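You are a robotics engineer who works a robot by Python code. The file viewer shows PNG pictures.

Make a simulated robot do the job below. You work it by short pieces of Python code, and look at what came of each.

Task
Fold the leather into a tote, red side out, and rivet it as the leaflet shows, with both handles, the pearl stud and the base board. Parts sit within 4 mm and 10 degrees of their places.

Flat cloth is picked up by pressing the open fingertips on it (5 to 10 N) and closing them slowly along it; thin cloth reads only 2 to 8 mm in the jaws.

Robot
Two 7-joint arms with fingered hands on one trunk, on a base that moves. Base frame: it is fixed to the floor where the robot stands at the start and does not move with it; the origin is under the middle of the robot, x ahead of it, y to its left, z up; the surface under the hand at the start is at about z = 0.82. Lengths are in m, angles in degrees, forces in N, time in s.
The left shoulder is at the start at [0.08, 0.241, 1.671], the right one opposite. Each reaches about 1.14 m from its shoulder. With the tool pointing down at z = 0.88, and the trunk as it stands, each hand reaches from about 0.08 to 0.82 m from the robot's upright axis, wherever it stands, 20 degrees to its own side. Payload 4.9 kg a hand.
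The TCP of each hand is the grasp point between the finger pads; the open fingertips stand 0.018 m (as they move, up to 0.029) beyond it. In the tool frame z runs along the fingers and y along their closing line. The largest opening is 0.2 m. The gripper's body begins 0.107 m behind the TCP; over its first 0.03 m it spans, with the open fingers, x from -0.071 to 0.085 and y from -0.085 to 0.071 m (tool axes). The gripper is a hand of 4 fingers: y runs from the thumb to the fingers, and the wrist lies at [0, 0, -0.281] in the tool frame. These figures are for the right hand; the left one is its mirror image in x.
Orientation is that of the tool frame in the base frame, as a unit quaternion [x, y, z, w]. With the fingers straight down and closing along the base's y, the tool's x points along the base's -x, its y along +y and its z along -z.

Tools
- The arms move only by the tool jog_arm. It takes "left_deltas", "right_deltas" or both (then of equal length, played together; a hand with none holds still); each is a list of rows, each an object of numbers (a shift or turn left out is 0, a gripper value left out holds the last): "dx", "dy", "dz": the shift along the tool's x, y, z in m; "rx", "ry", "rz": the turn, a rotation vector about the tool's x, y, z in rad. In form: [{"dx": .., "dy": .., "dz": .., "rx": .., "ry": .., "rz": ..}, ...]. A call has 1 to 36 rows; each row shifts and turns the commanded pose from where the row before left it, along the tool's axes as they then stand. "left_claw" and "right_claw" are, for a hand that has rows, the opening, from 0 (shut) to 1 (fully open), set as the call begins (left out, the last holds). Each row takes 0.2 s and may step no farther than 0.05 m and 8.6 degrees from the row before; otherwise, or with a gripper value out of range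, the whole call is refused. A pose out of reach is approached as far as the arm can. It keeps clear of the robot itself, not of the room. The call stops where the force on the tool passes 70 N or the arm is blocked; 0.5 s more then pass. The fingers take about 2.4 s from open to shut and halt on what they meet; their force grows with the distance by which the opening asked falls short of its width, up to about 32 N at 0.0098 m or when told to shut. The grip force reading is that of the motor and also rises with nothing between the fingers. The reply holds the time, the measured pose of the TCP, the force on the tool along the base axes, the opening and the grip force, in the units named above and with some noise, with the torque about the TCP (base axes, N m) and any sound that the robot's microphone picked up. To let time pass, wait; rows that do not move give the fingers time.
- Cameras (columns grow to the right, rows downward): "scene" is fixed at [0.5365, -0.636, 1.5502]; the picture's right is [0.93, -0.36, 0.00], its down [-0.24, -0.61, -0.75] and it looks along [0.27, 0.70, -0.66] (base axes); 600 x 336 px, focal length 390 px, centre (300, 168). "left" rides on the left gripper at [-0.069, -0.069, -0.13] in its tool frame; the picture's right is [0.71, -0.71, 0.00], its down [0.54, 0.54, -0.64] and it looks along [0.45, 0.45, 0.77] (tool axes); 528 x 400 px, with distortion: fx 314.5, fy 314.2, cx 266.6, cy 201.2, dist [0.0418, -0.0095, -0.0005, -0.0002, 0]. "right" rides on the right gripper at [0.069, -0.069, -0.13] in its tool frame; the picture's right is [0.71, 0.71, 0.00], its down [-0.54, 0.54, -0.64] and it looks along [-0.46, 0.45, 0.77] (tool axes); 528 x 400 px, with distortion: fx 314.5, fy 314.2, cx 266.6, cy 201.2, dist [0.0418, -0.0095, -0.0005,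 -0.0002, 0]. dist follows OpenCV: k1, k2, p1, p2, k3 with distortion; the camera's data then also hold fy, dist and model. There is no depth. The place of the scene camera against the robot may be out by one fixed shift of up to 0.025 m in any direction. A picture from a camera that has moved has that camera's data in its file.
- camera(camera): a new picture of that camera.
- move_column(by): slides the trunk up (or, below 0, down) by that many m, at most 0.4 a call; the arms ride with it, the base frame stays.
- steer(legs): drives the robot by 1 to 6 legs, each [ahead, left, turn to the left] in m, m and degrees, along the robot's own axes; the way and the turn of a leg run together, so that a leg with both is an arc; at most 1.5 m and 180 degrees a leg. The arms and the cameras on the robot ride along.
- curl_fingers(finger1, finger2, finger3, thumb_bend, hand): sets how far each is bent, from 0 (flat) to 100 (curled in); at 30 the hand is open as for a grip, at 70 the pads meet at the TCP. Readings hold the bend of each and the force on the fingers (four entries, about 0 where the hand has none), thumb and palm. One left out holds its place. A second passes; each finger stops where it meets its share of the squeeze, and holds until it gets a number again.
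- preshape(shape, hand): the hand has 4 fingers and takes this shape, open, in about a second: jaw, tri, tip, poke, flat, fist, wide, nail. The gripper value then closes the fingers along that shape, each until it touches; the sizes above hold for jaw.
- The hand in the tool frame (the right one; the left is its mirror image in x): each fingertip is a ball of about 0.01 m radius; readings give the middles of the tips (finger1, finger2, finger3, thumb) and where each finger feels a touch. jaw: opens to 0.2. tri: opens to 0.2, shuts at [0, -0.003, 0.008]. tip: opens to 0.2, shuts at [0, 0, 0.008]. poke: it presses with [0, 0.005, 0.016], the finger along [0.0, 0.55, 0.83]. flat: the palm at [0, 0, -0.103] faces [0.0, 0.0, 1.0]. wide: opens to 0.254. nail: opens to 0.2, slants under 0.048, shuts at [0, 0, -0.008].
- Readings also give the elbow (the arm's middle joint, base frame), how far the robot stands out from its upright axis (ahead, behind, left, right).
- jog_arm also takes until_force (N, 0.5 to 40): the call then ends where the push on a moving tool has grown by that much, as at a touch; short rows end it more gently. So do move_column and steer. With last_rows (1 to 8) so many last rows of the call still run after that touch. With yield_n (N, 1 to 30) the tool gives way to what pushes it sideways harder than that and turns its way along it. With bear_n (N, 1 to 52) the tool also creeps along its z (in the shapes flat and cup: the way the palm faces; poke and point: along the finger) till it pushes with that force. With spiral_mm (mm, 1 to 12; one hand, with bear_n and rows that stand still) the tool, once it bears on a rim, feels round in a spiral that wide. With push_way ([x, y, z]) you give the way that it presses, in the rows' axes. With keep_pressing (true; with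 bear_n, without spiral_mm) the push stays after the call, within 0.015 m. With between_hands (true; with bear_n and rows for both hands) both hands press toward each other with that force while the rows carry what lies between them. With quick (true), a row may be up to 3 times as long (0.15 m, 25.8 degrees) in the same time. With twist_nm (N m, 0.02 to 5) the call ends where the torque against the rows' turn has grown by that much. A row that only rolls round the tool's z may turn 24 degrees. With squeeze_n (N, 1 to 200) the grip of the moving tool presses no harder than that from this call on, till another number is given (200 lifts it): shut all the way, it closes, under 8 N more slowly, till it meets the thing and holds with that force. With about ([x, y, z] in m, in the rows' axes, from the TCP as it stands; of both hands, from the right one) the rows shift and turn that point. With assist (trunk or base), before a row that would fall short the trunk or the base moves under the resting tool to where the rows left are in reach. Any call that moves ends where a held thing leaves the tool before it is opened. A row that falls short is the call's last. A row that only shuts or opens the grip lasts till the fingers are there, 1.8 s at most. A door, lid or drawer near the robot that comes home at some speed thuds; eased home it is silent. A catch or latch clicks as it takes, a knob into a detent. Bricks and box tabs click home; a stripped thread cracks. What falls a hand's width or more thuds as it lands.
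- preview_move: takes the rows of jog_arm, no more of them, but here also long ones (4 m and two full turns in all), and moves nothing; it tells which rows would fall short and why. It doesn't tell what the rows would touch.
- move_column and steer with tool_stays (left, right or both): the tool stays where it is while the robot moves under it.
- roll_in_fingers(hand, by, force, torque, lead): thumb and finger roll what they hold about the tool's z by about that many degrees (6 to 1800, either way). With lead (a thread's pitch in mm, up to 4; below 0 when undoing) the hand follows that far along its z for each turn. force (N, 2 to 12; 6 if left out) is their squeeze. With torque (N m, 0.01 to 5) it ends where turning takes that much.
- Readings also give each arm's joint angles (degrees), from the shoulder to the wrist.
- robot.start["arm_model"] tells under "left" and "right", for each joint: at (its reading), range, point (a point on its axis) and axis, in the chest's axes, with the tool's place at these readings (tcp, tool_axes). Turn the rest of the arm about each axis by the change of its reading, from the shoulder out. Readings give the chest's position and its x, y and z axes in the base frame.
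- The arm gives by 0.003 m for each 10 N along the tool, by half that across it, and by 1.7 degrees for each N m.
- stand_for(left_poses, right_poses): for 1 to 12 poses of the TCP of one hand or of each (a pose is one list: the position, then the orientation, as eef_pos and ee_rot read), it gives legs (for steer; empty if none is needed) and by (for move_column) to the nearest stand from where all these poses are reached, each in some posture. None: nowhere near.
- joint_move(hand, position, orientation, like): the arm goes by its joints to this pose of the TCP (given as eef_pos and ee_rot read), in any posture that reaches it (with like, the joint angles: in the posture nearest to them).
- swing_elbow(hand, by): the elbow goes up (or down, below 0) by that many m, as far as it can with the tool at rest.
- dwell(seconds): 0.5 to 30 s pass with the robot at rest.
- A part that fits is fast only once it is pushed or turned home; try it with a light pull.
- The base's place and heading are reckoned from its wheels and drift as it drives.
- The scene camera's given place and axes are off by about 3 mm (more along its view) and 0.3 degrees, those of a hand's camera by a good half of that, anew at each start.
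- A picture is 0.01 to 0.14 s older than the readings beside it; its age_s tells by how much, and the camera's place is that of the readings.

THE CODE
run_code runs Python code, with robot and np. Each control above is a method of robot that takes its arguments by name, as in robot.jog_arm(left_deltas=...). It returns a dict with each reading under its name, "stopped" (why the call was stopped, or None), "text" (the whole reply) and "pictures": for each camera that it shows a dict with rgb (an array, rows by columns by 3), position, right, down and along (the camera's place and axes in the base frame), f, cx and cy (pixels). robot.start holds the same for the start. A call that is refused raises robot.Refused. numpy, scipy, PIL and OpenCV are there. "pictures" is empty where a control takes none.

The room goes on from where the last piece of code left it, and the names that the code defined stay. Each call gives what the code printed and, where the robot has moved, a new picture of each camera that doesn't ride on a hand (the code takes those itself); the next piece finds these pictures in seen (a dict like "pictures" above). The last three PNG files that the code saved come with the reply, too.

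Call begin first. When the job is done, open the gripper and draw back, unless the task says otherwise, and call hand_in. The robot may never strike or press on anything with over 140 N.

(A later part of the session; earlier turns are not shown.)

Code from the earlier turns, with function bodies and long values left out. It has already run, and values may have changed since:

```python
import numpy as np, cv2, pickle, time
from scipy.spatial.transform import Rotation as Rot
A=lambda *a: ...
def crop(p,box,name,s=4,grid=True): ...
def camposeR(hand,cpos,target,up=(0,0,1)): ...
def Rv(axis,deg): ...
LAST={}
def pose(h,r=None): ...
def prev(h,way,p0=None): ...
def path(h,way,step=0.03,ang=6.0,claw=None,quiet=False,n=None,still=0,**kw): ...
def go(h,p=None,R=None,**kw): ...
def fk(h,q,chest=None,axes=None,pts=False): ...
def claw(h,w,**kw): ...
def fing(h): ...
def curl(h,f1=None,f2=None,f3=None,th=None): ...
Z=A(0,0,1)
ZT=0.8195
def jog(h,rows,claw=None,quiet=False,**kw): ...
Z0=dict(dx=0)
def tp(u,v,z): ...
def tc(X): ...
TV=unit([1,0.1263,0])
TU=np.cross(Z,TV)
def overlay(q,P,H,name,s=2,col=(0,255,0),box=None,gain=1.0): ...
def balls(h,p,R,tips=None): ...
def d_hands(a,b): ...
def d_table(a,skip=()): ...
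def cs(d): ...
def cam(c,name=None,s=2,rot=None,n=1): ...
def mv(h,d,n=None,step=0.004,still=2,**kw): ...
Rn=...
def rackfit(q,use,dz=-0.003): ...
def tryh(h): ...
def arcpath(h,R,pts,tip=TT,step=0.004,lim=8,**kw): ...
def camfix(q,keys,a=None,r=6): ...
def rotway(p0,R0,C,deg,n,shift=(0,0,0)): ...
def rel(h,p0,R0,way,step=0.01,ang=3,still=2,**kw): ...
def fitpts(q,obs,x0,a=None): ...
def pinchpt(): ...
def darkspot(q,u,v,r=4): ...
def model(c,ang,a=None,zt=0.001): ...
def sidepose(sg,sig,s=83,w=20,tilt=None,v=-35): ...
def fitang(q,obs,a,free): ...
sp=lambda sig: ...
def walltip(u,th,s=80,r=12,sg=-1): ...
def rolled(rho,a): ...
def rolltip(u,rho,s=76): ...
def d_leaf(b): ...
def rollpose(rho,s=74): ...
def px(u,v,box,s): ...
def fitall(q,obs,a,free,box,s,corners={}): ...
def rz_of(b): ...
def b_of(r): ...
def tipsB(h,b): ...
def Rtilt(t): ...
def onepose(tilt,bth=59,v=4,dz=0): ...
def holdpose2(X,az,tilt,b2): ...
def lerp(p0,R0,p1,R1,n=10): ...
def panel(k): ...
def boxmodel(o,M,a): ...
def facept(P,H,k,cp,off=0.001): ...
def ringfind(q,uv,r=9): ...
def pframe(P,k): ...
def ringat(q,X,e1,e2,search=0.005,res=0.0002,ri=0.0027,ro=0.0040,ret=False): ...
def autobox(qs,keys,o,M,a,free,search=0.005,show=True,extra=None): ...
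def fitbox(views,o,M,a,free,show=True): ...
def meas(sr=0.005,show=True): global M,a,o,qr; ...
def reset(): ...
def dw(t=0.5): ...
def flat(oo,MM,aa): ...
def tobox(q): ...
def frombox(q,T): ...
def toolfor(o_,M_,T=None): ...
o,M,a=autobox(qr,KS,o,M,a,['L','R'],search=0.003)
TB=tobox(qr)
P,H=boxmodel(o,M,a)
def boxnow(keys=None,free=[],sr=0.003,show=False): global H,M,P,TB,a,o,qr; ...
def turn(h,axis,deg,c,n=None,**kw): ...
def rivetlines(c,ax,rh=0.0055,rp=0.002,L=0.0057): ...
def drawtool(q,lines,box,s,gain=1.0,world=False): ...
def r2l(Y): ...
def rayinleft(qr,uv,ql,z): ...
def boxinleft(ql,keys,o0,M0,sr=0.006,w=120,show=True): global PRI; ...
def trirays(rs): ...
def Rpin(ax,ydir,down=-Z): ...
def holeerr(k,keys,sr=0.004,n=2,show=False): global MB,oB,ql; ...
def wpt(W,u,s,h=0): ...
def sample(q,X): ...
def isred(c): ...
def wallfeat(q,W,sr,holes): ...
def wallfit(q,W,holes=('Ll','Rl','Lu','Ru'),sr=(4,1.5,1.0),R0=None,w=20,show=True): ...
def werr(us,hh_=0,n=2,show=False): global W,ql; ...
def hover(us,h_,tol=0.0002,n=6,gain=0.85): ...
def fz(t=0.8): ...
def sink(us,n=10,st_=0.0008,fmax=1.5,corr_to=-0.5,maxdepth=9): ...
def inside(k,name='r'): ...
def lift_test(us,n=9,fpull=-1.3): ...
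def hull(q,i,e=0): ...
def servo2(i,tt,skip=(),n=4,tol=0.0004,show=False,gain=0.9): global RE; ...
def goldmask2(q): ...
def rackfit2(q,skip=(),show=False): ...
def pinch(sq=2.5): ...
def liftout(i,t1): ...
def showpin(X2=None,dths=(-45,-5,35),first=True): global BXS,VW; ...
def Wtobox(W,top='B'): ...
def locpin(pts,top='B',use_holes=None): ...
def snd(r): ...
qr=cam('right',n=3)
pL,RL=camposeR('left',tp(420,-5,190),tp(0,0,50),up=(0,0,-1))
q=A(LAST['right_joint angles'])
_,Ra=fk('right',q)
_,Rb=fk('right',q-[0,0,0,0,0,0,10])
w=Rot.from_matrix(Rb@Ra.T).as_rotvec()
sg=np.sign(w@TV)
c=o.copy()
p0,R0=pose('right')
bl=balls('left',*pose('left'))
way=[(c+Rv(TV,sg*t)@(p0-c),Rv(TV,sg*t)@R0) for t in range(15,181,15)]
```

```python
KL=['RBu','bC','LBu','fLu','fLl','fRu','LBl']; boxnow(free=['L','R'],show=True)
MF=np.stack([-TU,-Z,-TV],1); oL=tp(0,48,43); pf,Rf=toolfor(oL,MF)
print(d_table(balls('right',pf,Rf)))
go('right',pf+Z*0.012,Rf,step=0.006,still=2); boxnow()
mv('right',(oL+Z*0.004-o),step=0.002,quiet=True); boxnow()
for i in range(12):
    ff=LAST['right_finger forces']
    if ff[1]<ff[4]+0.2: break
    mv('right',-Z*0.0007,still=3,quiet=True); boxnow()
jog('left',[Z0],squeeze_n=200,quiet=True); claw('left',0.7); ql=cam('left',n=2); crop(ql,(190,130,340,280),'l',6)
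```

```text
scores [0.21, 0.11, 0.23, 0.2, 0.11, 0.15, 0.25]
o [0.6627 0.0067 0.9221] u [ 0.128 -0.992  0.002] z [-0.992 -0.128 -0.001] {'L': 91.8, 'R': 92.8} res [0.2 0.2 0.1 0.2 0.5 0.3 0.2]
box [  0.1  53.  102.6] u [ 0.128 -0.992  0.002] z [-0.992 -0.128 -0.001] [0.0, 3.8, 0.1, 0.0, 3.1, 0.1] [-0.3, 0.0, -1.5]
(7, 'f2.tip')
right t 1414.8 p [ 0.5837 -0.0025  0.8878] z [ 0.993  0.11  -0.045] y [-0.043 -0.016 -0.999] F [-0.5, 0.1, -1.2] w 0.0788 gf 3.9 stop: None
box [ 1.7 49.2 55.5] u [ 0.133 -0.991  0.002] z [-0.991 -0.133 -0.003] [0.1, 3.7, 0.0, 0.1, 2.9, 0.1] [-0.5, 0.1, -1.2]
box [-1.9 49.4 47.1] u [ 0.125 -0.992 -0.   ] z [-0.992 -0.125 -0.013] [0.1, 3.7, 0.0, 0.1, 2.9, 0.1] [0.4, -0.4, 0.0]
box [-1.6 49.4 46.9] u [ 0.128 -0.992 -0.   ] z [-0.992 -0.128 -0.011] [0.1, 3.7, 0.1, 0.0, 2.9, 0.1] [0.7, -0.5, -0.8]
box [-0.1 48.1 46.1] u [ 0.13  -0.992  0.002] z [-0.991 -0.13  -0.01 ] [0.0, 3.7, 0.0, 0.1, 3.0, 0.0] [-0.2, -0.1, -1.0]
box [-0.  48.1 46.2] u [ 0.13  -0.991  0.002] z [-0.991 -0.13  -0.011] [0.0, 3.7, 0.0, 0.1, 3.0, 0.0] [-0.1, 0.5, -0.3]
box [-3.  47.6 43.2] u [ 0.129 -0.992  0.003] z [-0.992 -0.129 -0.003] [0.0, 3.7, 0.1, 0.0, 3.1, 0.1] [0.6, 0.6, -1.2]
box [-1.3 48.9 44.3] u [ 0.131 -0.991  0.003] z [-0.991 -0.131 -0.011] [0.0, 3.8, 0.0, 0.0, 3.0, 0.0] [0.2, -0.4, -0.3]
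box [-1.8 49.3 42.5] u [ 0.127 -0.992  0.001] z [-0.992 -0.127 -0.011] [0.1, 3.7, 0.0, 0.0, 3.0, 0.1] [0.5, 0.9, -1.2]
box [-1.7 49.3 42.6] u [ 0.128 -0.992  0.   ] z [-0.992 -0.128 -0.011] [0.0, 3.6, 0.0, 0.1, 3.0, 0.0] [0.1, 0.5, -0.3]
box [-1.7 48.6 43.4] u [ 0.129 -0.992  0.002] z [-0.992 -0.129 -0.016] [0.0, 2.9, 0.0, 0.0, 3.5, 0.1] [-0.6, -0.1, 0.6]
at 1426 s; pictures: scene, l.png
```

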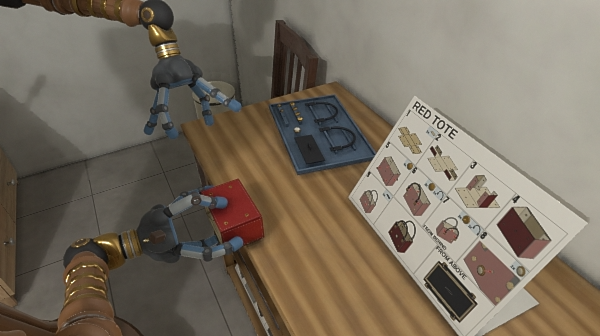

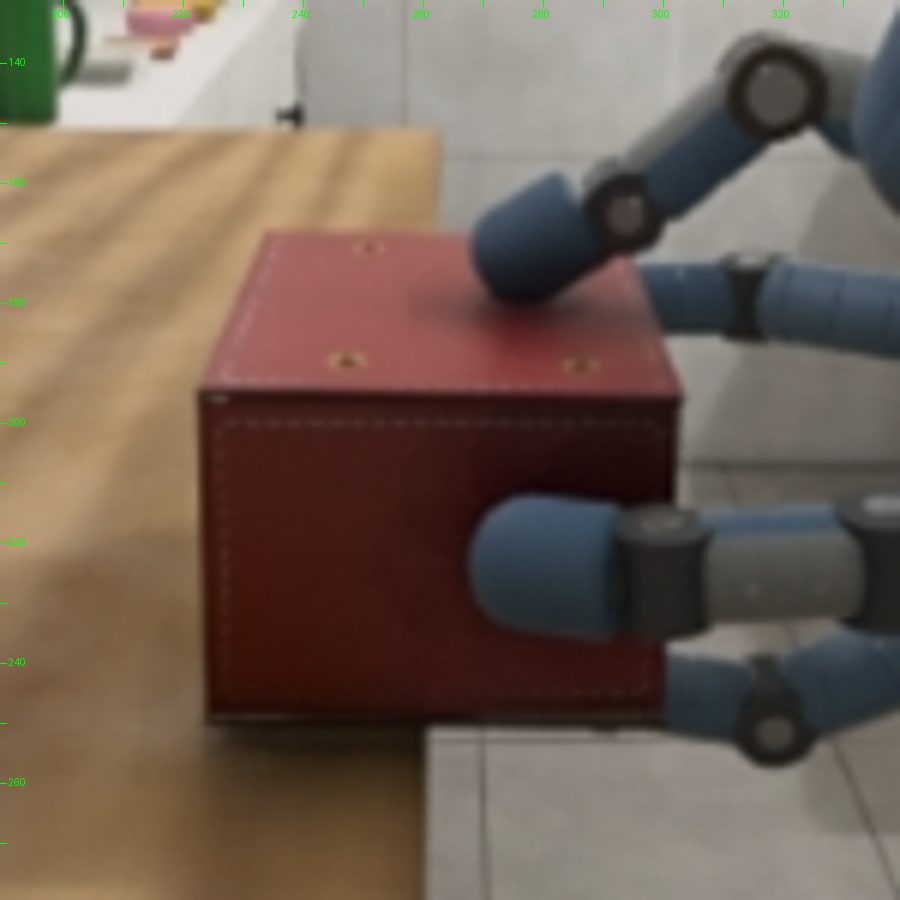

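```python
curl('right',None,None,None,55); dw(1.0); fing('right')
a.update(F=84); qr=cam('right',n=2); o_,M_=frombox(qr,TB)
P,H=boxmodel(o_,M_,a); overlay(qr,P,H,'r',3,box=(110,0,490,330)); ql=cam('left',n=2); crop(ql,(190,130,340,280),'l',6)
```

```text
right fingers w 0.0827 gf 0.1 bend [39.0, 51.0, 39.0, 55.0] tips [[0.0868, 0.0005, 0.008], [-0.0008, 0.0567, 0.0113], [-0.0867, 0.001, 0.0082], [-0.0002, -0.044, 0.0066]] ff [0.1, 0.3, 0.0, 0.0, 0.1, 0.0]
at 1428 s; pictures: scene, r.png, l.png
```

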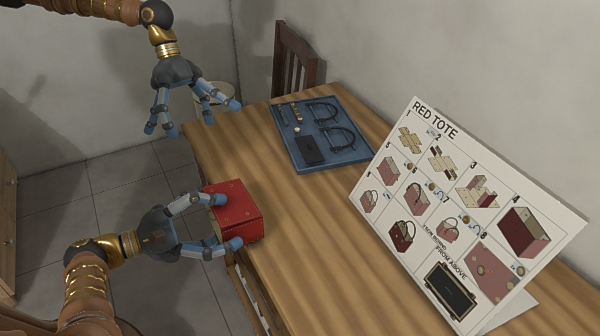

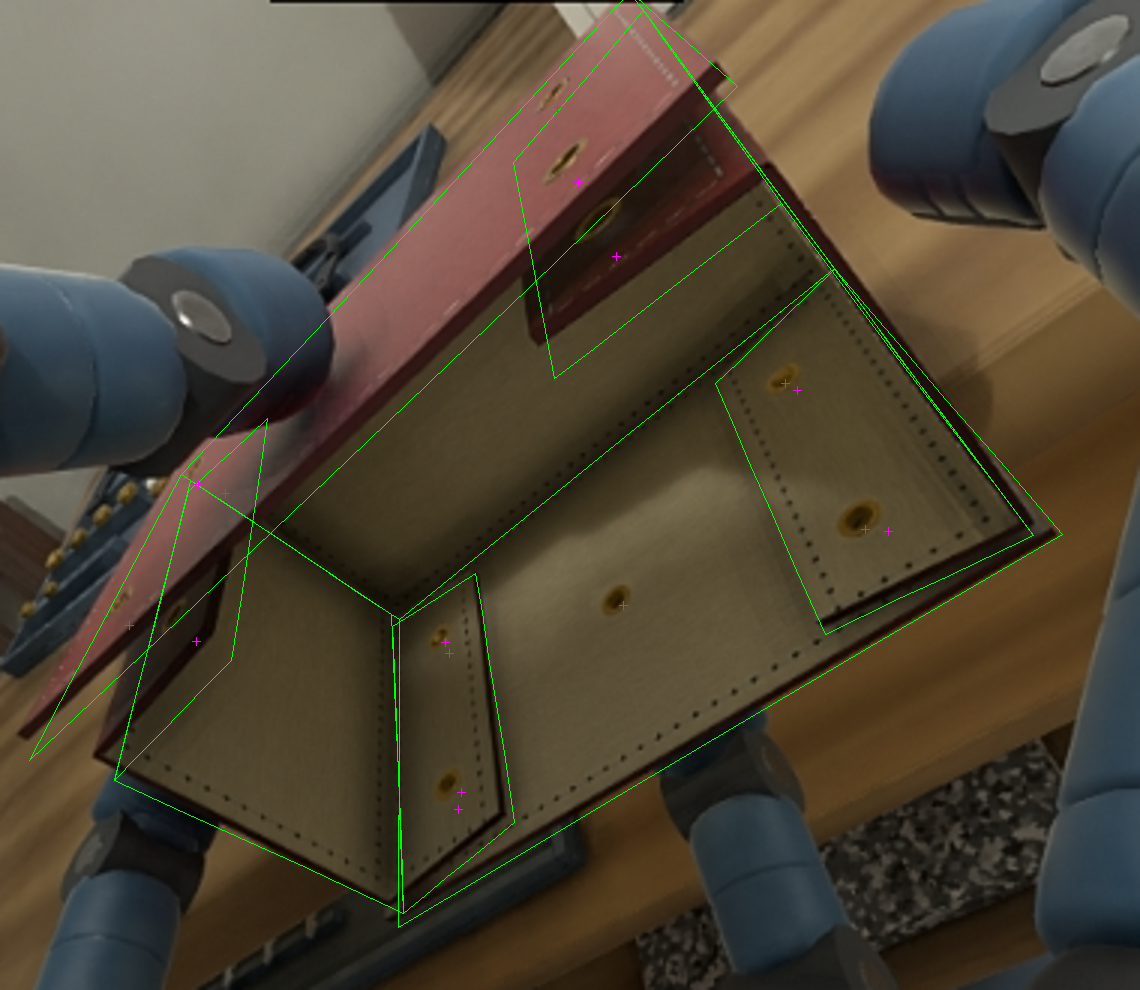

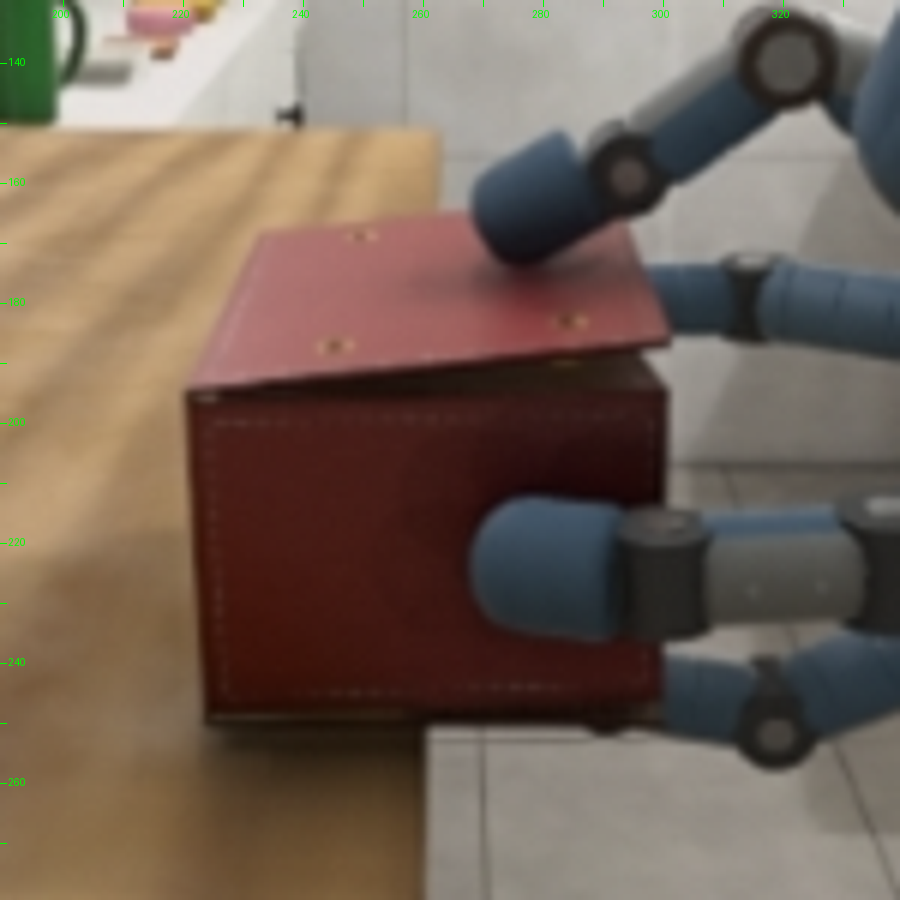

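```python
BX2=(110,0,490,330)
obs={'RBu':(447,783),'RBl':(439,639),'bC':(617,599),'LBu':(858,518),'LBl':(782,379),'fLu':(565,160),'fLl':(554,94),'fRu':(121,600),'LFu':(597,220),('F',2):(722,70),('F',3):(22,735),('L',3):(769,168),('R',3):(97,755),('B',2):(1057,528),('L',2):(1028,523)}
o,M,a=fitbox([(qr,obs,BX2,3)],o_,M_,{**a,'LF':87},['F','L','R','LF']); TB=tobox(qr)
P,H=boxmodel(o,M,a); overlay(qr,P,H,'r',3,box=BX2)
```

```text
o [0.66   0.0044 0.862 ] u [ 0.122 -0.993 -0.004] z [-0.992 -0.122  0.026] {'F': 84.7, 'L': 91.3, 'R': 92.6, 'LF': 86.3} res [0.3 0.7 0.6 0.1 0.6 0.2 0.5 0.5 0.2 0.6 0.  0.3 0.1 0.6 0.1]
at 1428 s; pictures: r.png
```

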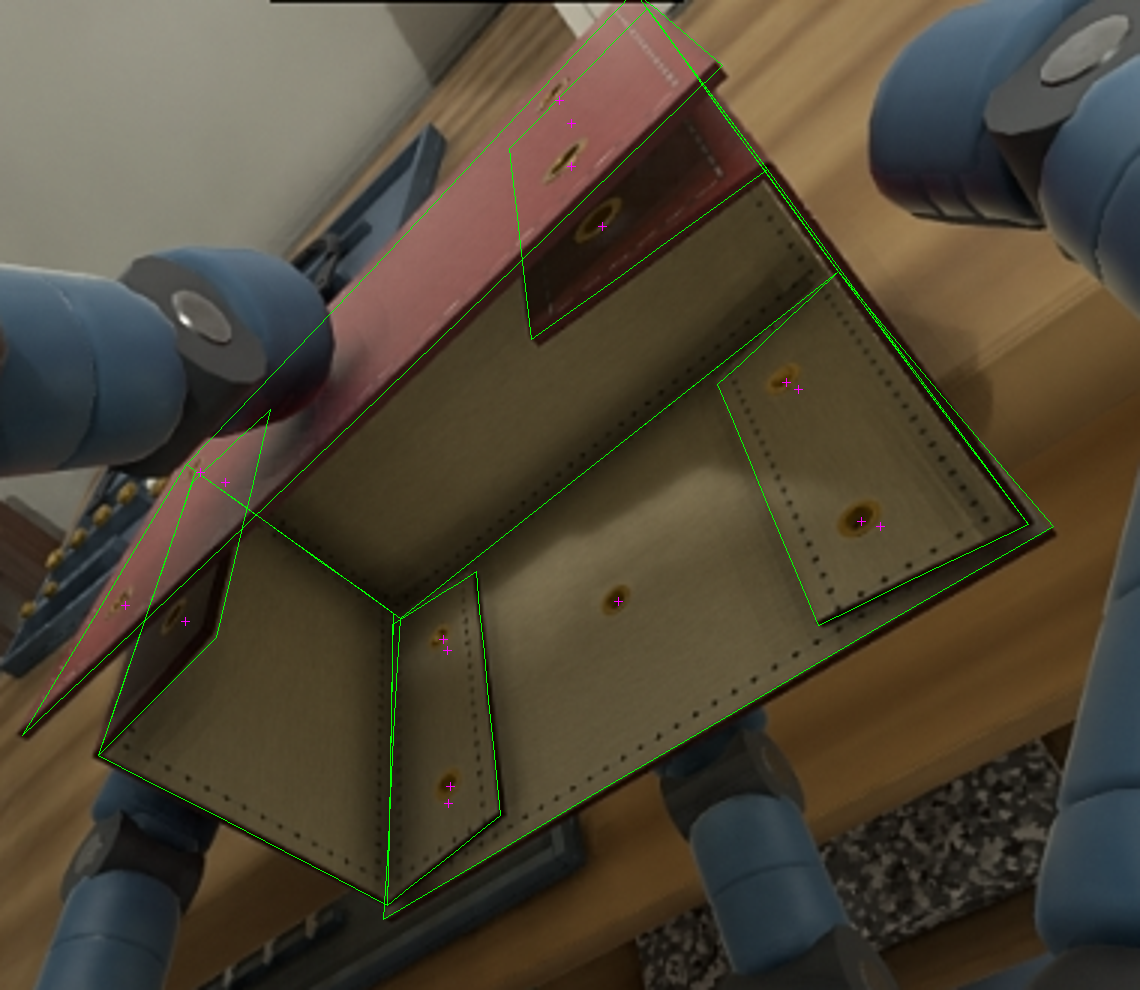

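```python
curl('right',None,None,None,48); curl('right',None,None,None,40); dw(1.5); fing('right')
qr=cam('right',n=2); o_,M_=frombox(qr,TB)
P,H=boxmodel(o_,M_,a); overlay(qr,P,H,'r',3,box=(110,0,490,330)); ql=cam('left',n=2); crop(ql,(190,110,340,280),'l',5)
```

```text
right fingers w 0.1071 gf 0.2 bend [39.0, 51.0, 39.0, 41.0] tips [[0.0868, 0.0005, 0.008], [-0.0008, 0.0567, 0.0113], [-0.0867, 0.001, 0.0082], [0.0002, -0.0843, 0.0081]] ff [0.0, 0.1, 0.0, 0.0, 0.0, 0.0]
at 1432 s; pictures: scene, r.png, l.png
```

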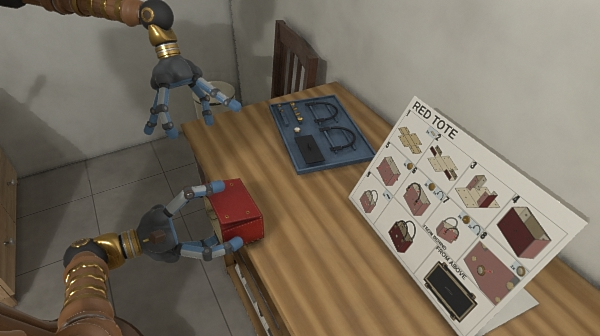

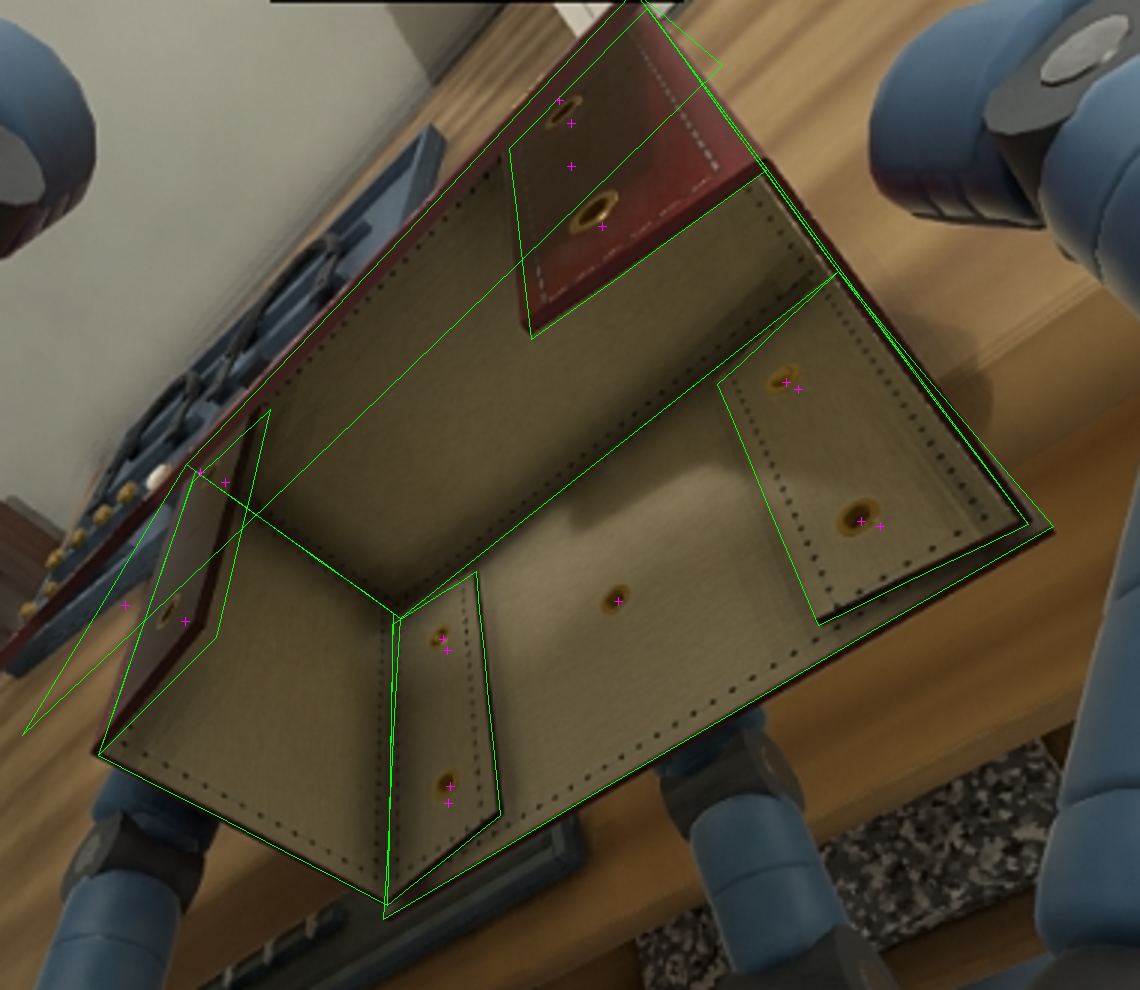

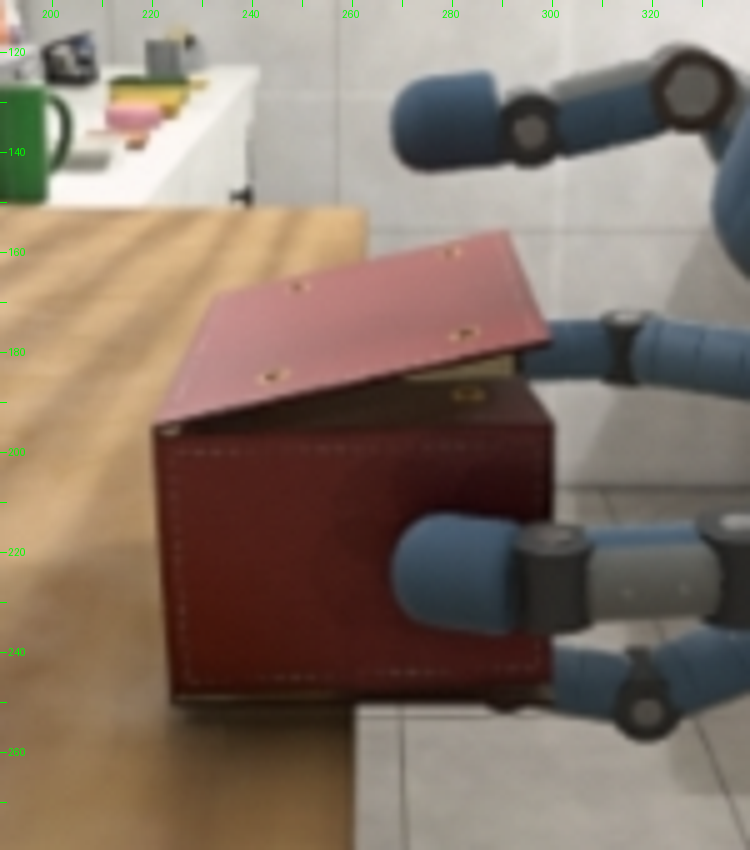

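```python
KC=['RBu','bC','LBu','fLu','fLl','fRu','LBl']
def closedfit(sr=0.005):
    a.update(F=90,LF=90,RF=90); boxnow(KC,free=['L','R'],sr=sr,show=False); print('   L,R',round(a['L'],2),round(a['R'],2))
curl('right',None,None,None,52)
for c_ in range(4):
    curl('right',None,None,None,60.5); dw(0.8); closedfit()
    curl('right',None,None,None,53); 
curl('right',None,None,None,60.5); dw(0.8); closedfit(); fing('right')
overlay(qr,P,H,'r',3,box=(110,0,490,330))
```

```text
box [-1.9 48.2 42.8] u [ 0.123 -0.992 -0.002] z [-0.992 -0.123 -0.022] [0.1, 1.0, 0.1, 0.1, 3.1, 0.1] [-0.8, -0.4, 1.6]
   L,R 91.13 92.53
box [-1.8 45.5 45.9] u [ 0.131 -0.991 -0.007] z [-0.988 -0.13  -0.089] [0.0, 0.4, 0.1, 0.1, 0.8, 0.0] [-0.3, 0.4, -0.1]
   L,R 91.05 92.27
box [-2.  47.  43.5] u [ 0.121 -0.993  0.002] z [-0.992 -0.121 -0.038] [0.0, 0.2, 0.0, 0.1, 0.7, 0.0] [-0.2, -0.3, 0.3]
   L,R 90.77 91.93
box [-2.7 46.5 44. ] u [ 0.122 -0.993  0.002] z [-0.991 -0.122 -0.047] [0.0, 0.4, 0.0, 0.1, 0.4, 0.0] [-0.1, -0.7, 0.6]
   L,R 90.49 91.97
box [-2.6 46.4 44.7] u [ 0.124 -0.992  0.002] z [-0.991 -0.124 -0.057] [0.0, 0.5, 0.0, 0.0, 0.3, 0.0] [0.7, -0.8, 0.7]
   L,R 90.44 91.76
right fingers w 0.0791 gf 0.6 bend [39.0, 50.0, 39.0, 60.0] tips [[0.0868, 0.0005, 0.008], [-0.0017, 0.058, 0.0114], [-0.0867, 0.001, 0.0082], [-0.0006, -0.0344, 0.0076]] ff [0.0, 0.5, 0.0, 0.0, 0.3, 0.0]
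at 1448 s; pictures: scene, r.png
```

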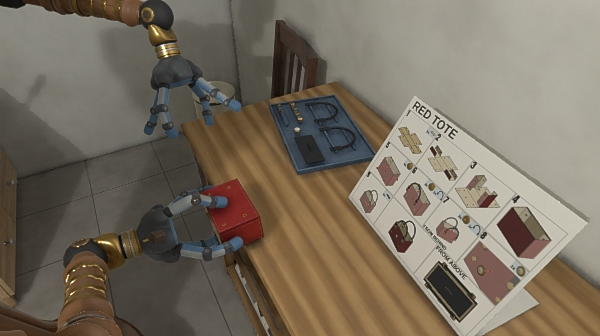

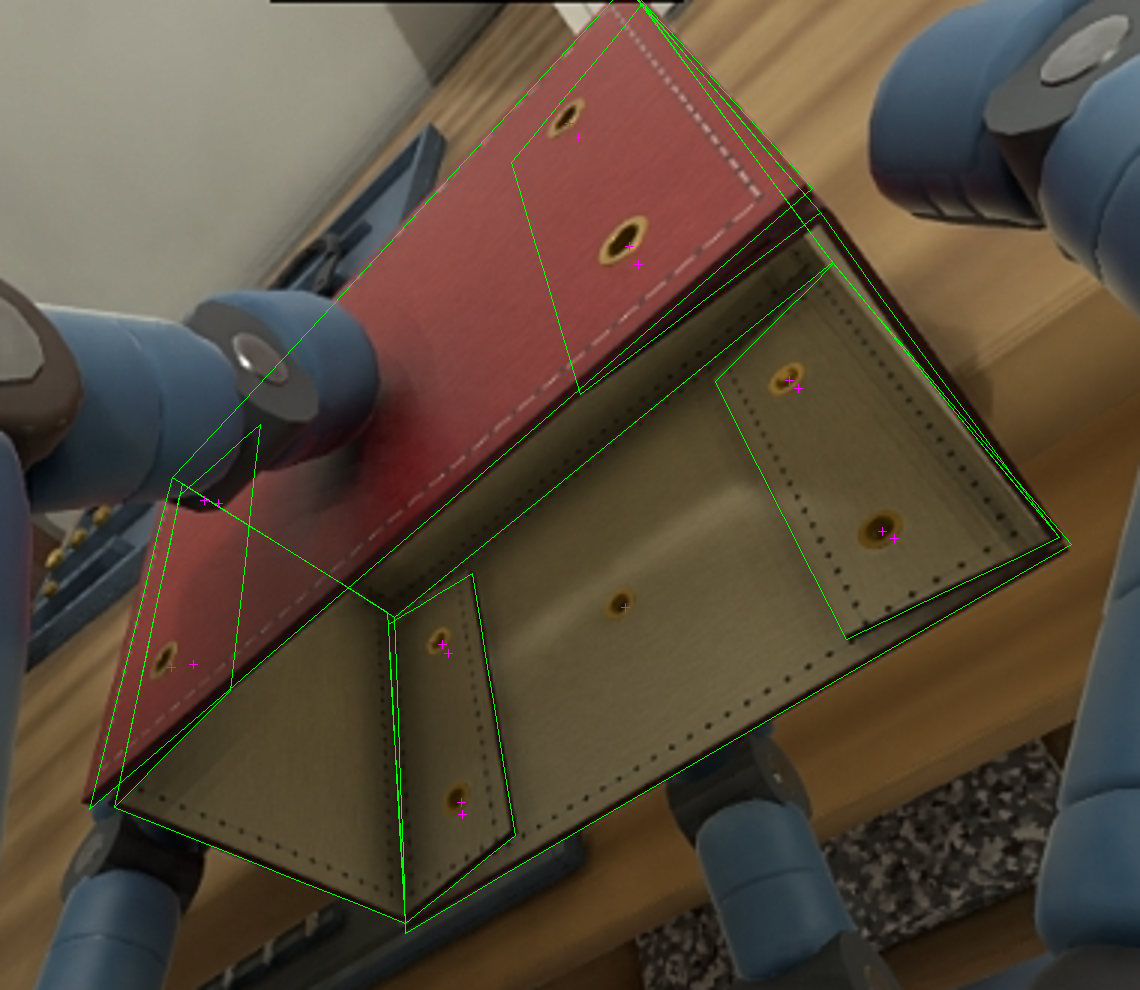

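```python
curl('right',None,52.8,None,None); dw(0.6); closedfit(); fing('right')
for c_ in range(8):
    if a['R']<90.6 or a['L']<89.3 or tc(o)[1]<43: break
    curl('right',None,None,None,53); curl('right',None,53,None,60.5); dw(0.8); closedfit()
fing('right'); overlay(qr,P,H,'r',3,box=(110,0,490,330))
```

```text
box [ 0.5 44.2 44.4] u [ 0.139 -0.99   0.002] z [-0.988 -0.139 -0.063] [0.1, 1.3, 0.0, 0.0, 1.8, 0.0] [-0.2, 0.0, 0.1]
   L,R 90.19 91.46
right fingers w 0.0786 gf 1.8 bend [39.0, 51.0, 39.0, 61.0] tips [[0.0868, 0.0005, 0.008], [0.0023, 0.0585, 0.0077], [-0.0867, 0.001, 0.0082], [0.0006, -0.033, 0.0082]] ff [0.1, 1.3, 0.0, 0.0, 1.8, 0.0]
box [ 6.  45.2 48.5] u [ 0.105 -0.994  0.018] z [-0.964 -0.107 -0.242] [0.0, 1.4, 0.0, 0.0, 2.0, 0.0] [0.2, -0.3, 0.2]
   L,R 84.53 87.32
right fingers w 0.0808 gf 1.9 bend [39.0, 54.0, 39.0, 59.0] tips [[0.0868, 0.0005, 0.008], [0.0003, 0.0514, 0.0076], [-0.0867, 0.001, 0.0082], [0.0004, -0.0382, 0.0104]] ff [0.0, 1.4, 0.0, 0.0, 2.0, 0.0]
at 1454 s; pictures: scene, r.png
```

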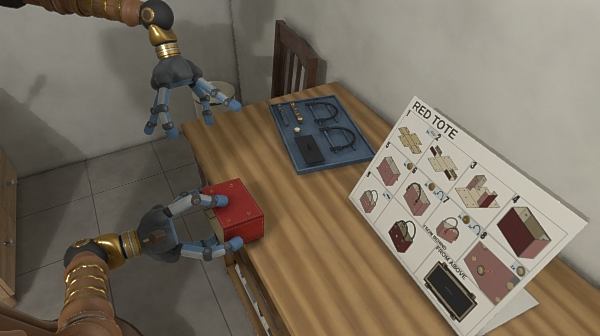

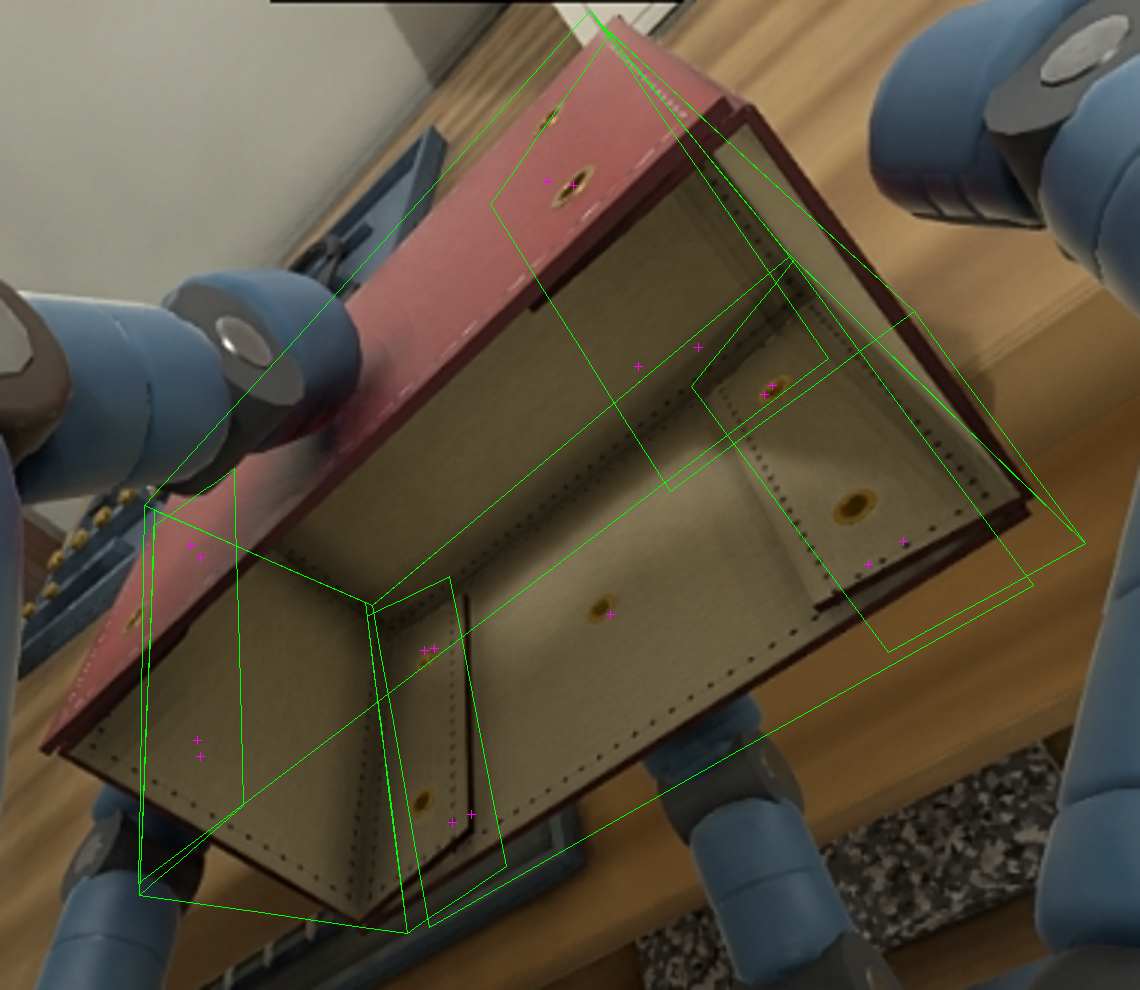

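```python
obs={'RBu':(422,802),'bC':(600,608),'LBu':(854,507),'LBl':(775,388),'fLu':(573,186),'fLl':(548,120),'fRu':(132,620),('F',2):(729,103),('F',3):(45,748),('L',3):(750,108),('R',3):(63,755),('B',2):(1028,512),('L',2):(1030,490)}
o,M,a=fitbox([(qr,obs,BX2,3)],tp(0,46,43),MF,{**a,'L':90,'R':91},['L','R']); TB=tobox(qr); closedfit(0.002)
overlay(qr,P,H,'r',3,box=BX2); ql=cam('left',n=2); crop(ql,(190,130,340,280),'l',6)
```

```text
o [0.6594 0.0104 0.8601] u [ 0.157 -0.988 -0.008] z [-0.984 -0.157  0.086] {'L': 89.2, 'R': 91.1} res [0.1 0.3 0.3 0.4 0.4 0.4 0.6 0.3 0.6 0.5 0.1 0.2 0.5]
box [ 4.8 52.6 38.4] u [ 0.13  -0.991  0.021] z [-0.989 -0.128  0.077] [0.0, 1.4, 0.0, 0.0, 2.0, 0.0] [0.2, -0.3, 0.2]
   L,R 87.88 89.77
at 1454 s; pictures: r.png, l.png
```

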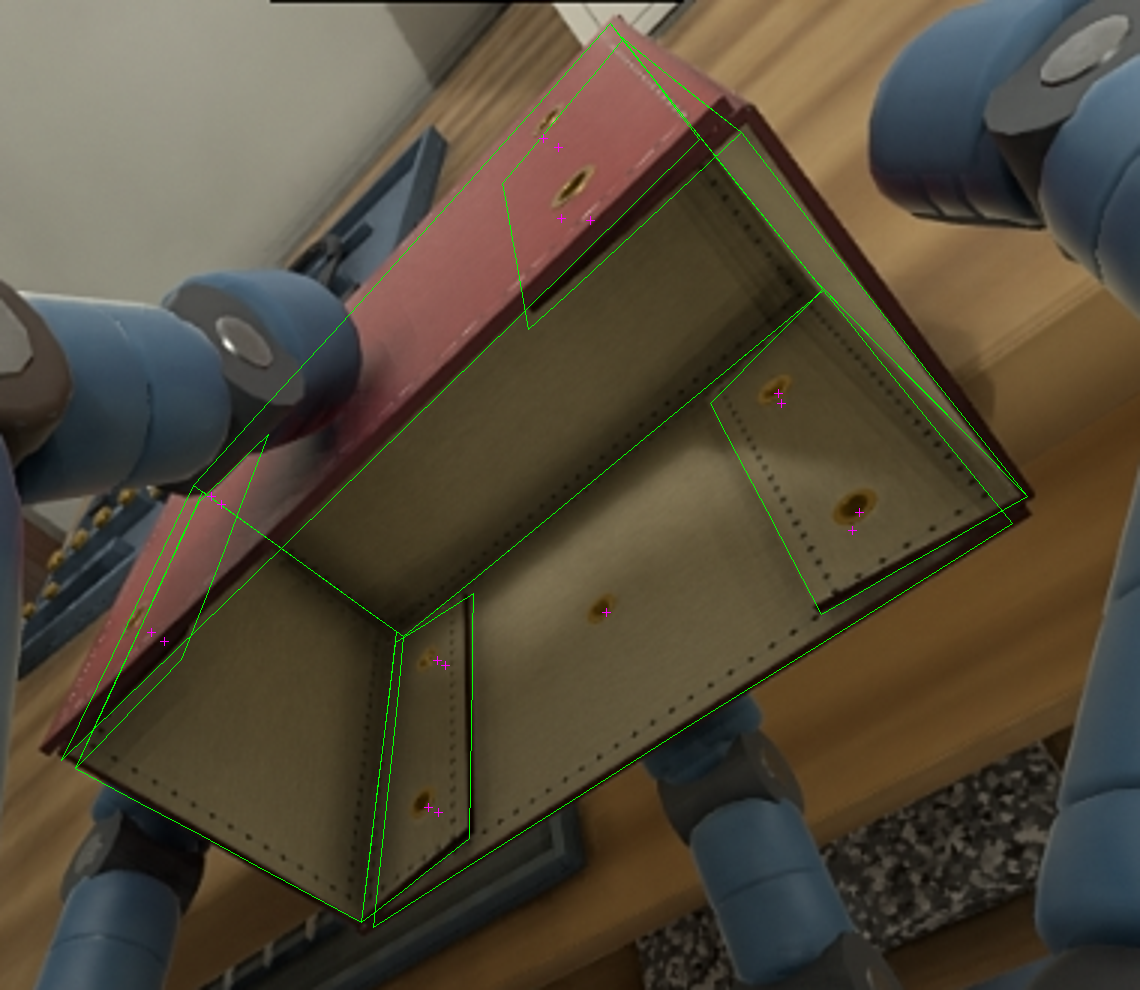

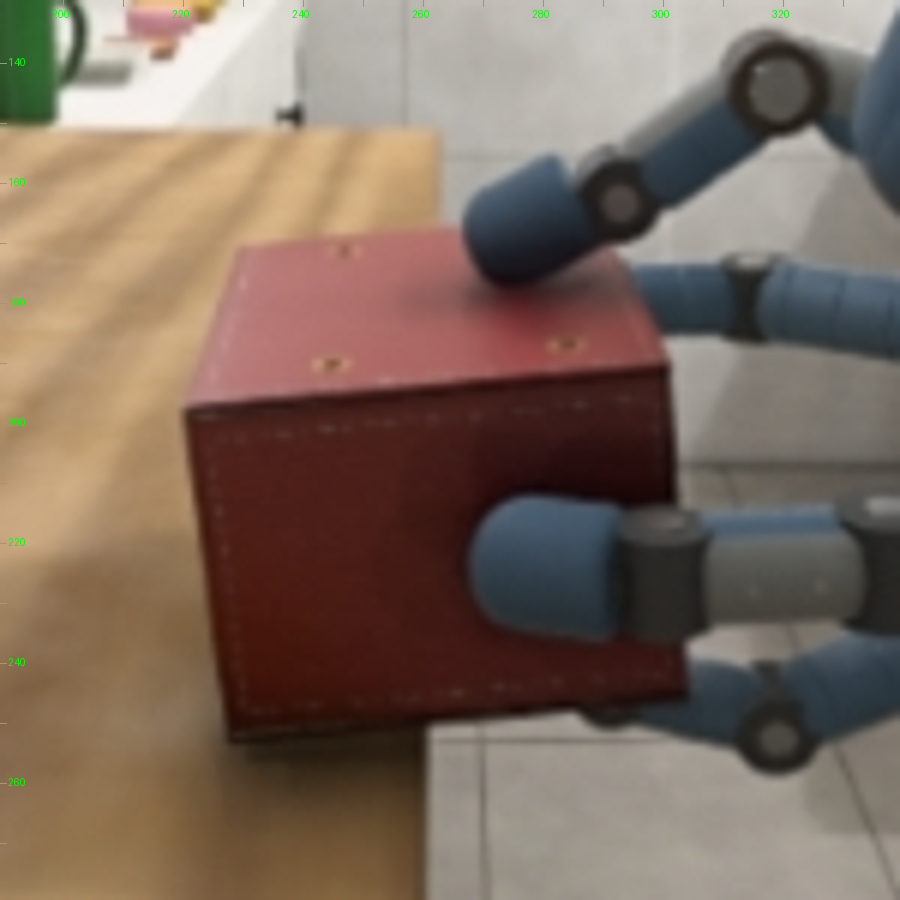

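```python
o,M,a=fitbox([(qr,obs,BX2,3)],tp(0,46,43),MF,{**a,'L':90,'R':91},['L','R']); TB=tobox(qr)
curl('right',None,None,None,62); dw(0.8); fing('right')
turn('right',TU,-3.5,tp(0,20,0),n=5); fing('right')
qr=cam('right',n=2); crop(qr,BX2,'r',3,grid=False); ql=cam('left',n=2); crop(ql,(190,130,340,280),'l',6)
```

```text
o [0.6594 0.0104 0.8601] u [ 0.157 -0.988 -0.008] z [-0.984 -0.157  0.086] {'L': 89.2, 'R': 91.1} res [0.1 0.3 0.3 0.4 0.4 0.4 0.6 0.3 0.6 0.5 0.1 0.2 0.5]
right fingers w 0.078 gf 8.4 bend [39.0, 51.0, 39.0, 61.0] tips [[0.0868, 0.0005, 0.008], [0.0005, 0.0566, 0.0088], [-0.0867, 0.001, 0.0082], [-0.0001, -0.0318, 0.0081]] ff [0.1, 4.4, 0.0, 0.0, 11.8, 0.0]
right fingers w 0.078 gf 7.4 bend [39.0, 51.0, 39.0, 61.0] tips [[0.0868, 0.0005, 0.008], [0.0005, 0.0566, 0.0088], [-0.0867, 0.001, 0.0082], [-0.0001, -0.0318, 0.0081]] ff [0.0, 4.0, 0.0, 0.0, 10.8, 0.0]
at 1457 s; pictures: scene, r.png, l.png
```

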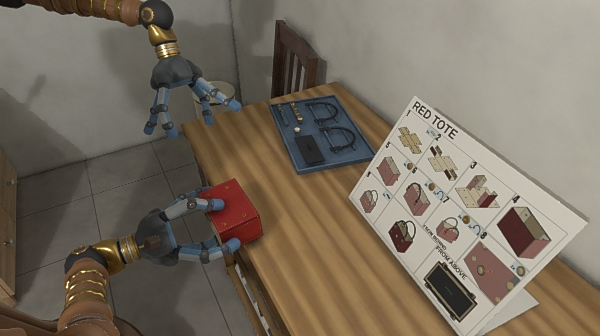

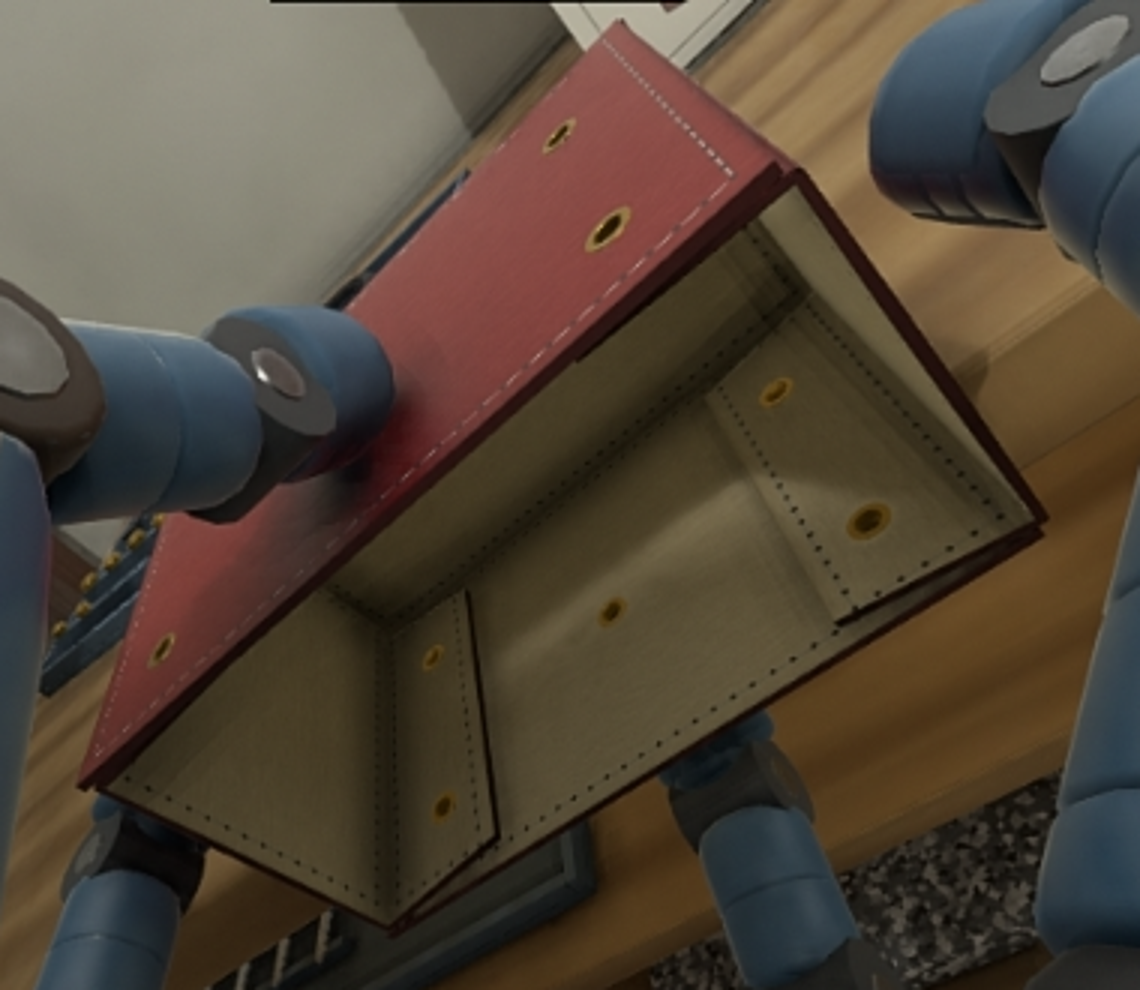

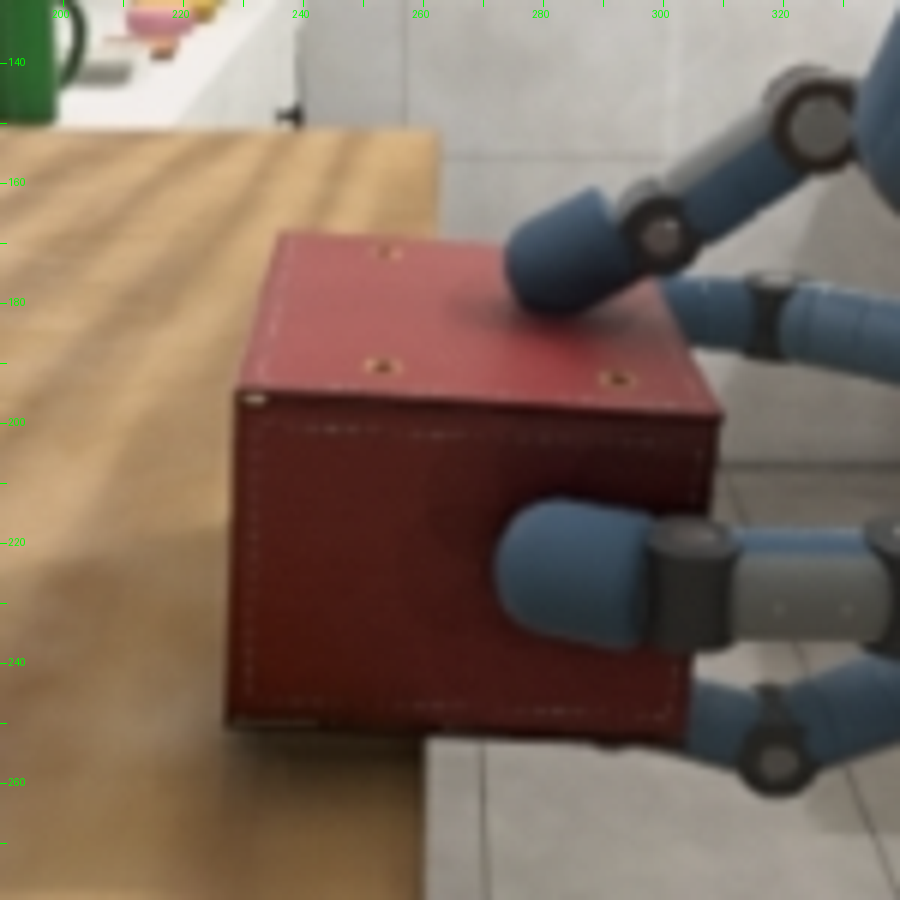

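```python
obs={'RBu':(443,806),'RBl':(433,657),'bC':(612,612),'LBu':(869,520),'LBl':(776,391),'fLu':(608,229),'fLl':(559,135),'fRu':(161,650)}
o,M,a=fitbox([(qr,obs,BX2,3)],tp(0,46,43),MF,{**a,'L':90,'R':91},['L','R']); TB=tobox(qr)
for i in range(14):
    ff=LAST['right_finger forces']
    if ff[4]<ff[1]+0.8: break
    mv('right',Z*0.0007,still=3,quiet=True); closedfit(0.003)
fing('right'); overlay(qr,P,H,'r',3,box=BX2); ql=cam('left',n=2); crop(ql,(190,130,340,280),'l',6)
```

```text
o [0.6548 0.0084 0.8639] u [ 0.156 -0.988 -0.007] z [-0.985 -0.156 -0.069] {'L': 89.2, 'R': 91.0} res [0.3 0.2 0.2 0.2 0.2 0.  0.2 0.2]
box [ 1.5 43.8 44.9] u [ 0.156 -0.988  0.001] z [-0.985 -0.156 -0.076] [0.0, 4.4, 0.0, 0.0, 9.4, 0.0] [-0.6, -0.4, 4.5]
   L,R 89.83 90.88
box [ 1.7 44.3 44.7] u [ 0.157 -0.988  0.001] z [-0.985 -0.156 -0.074] [0.0, 4.4, 0.1, 0.0, 9.5, 0.1] [-0.7, -0.1, 5.5]
   L,R 89.85 90.69
box [ 3.9 44.1 43.7] u [ 0.159 -0.987 -0.004] z [-0.986 -0.159 -0.055] [0.1, 4.6, 0.0, 0.0, 9.3, 0.0] [-2.1, -1.0, 5.3]
   L,R 89.56 91.16
box [ 3.3 43.4 45.1] u [ 0.154 -0.988  0.   ] z [-0.986 -0.154 -0.07 ] [0.0, 4.9, 0.0, 0.1, 8.7, 0.0] [-0.9, -0.5, 2.3]
   L,R 89.85 90.83
box [ 3.2 45.5 43.6] u [ 0.155 -0.988 -0.002] z [-0.986 -0.155 -0.054] [0.0, 5.3, 0.0, 0.0, 8.0, 0.0] [-0.3, -0.6, 2.7]
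   L,R 89.62 90.95
box [ 4.2 45.3 43. ] u [ 0.163 -0.987 -0.004] z [-0.986 -0.163 -0.046] [0.0, 5.8, 0.1, 0.0, 7.4, 0.1] [-0.4, -0.3, 2.2]
   L,R 89.37 91.18
box [ 1.8 45.7 44.2] u [ 0.17  -0.986 -0.002] z [-0.984 -0.169 -0.058] [0.0, 5.1, 0.1, 0.0, 6.6, 0.1] [-1.2, -0.1, 1.6]
   L,R 89.51 91.11
box [ 2.7 45.7 45.2] u [ 0.176 -0.984  0.002] z [-0.982 -0.176 -0.071] [0.0, 4.9, 0.0, 0.1, 6.6, 0.0] [-0.6, 0.3, 1.4]
   L,R 89.53 91.12
box [ 3.4 46.2 44.8] u [ 0.188 -0.982  0.001] z [-0.98  -0.187 -0.068] [0.0, 5.2, 0.1, 0.0, 6.2, 0.0] [-1.3, 0.3, 0.8]
   L,R 89.5 91.23
box [ 5.3 45.7 45.4] u [ 0.189 -0.982  0.013] z [-0.979 -0.19  -0.074] [0.0, 5.5, 0.0, 0.0, 5.4, 0.1] [-0.8, 0.2, 0.3]
   L,R 89.66 90.95
right fingers w 0.0767 gf 5.8 bend [39.0, 49.0, 39.0, 62.0] tips [[0.0868, 0.0005, 0.008], [0.0011, 0.0611, 0.0097], [-0.0867, 0.001, 0.0082], [-0.0004, -0.0276, 0.0064]] ff [0.0, 5.5, 0.0, 0.0, 5.4, 0.1]
at 1467 s; pictures: scene, r.png, l.png
```

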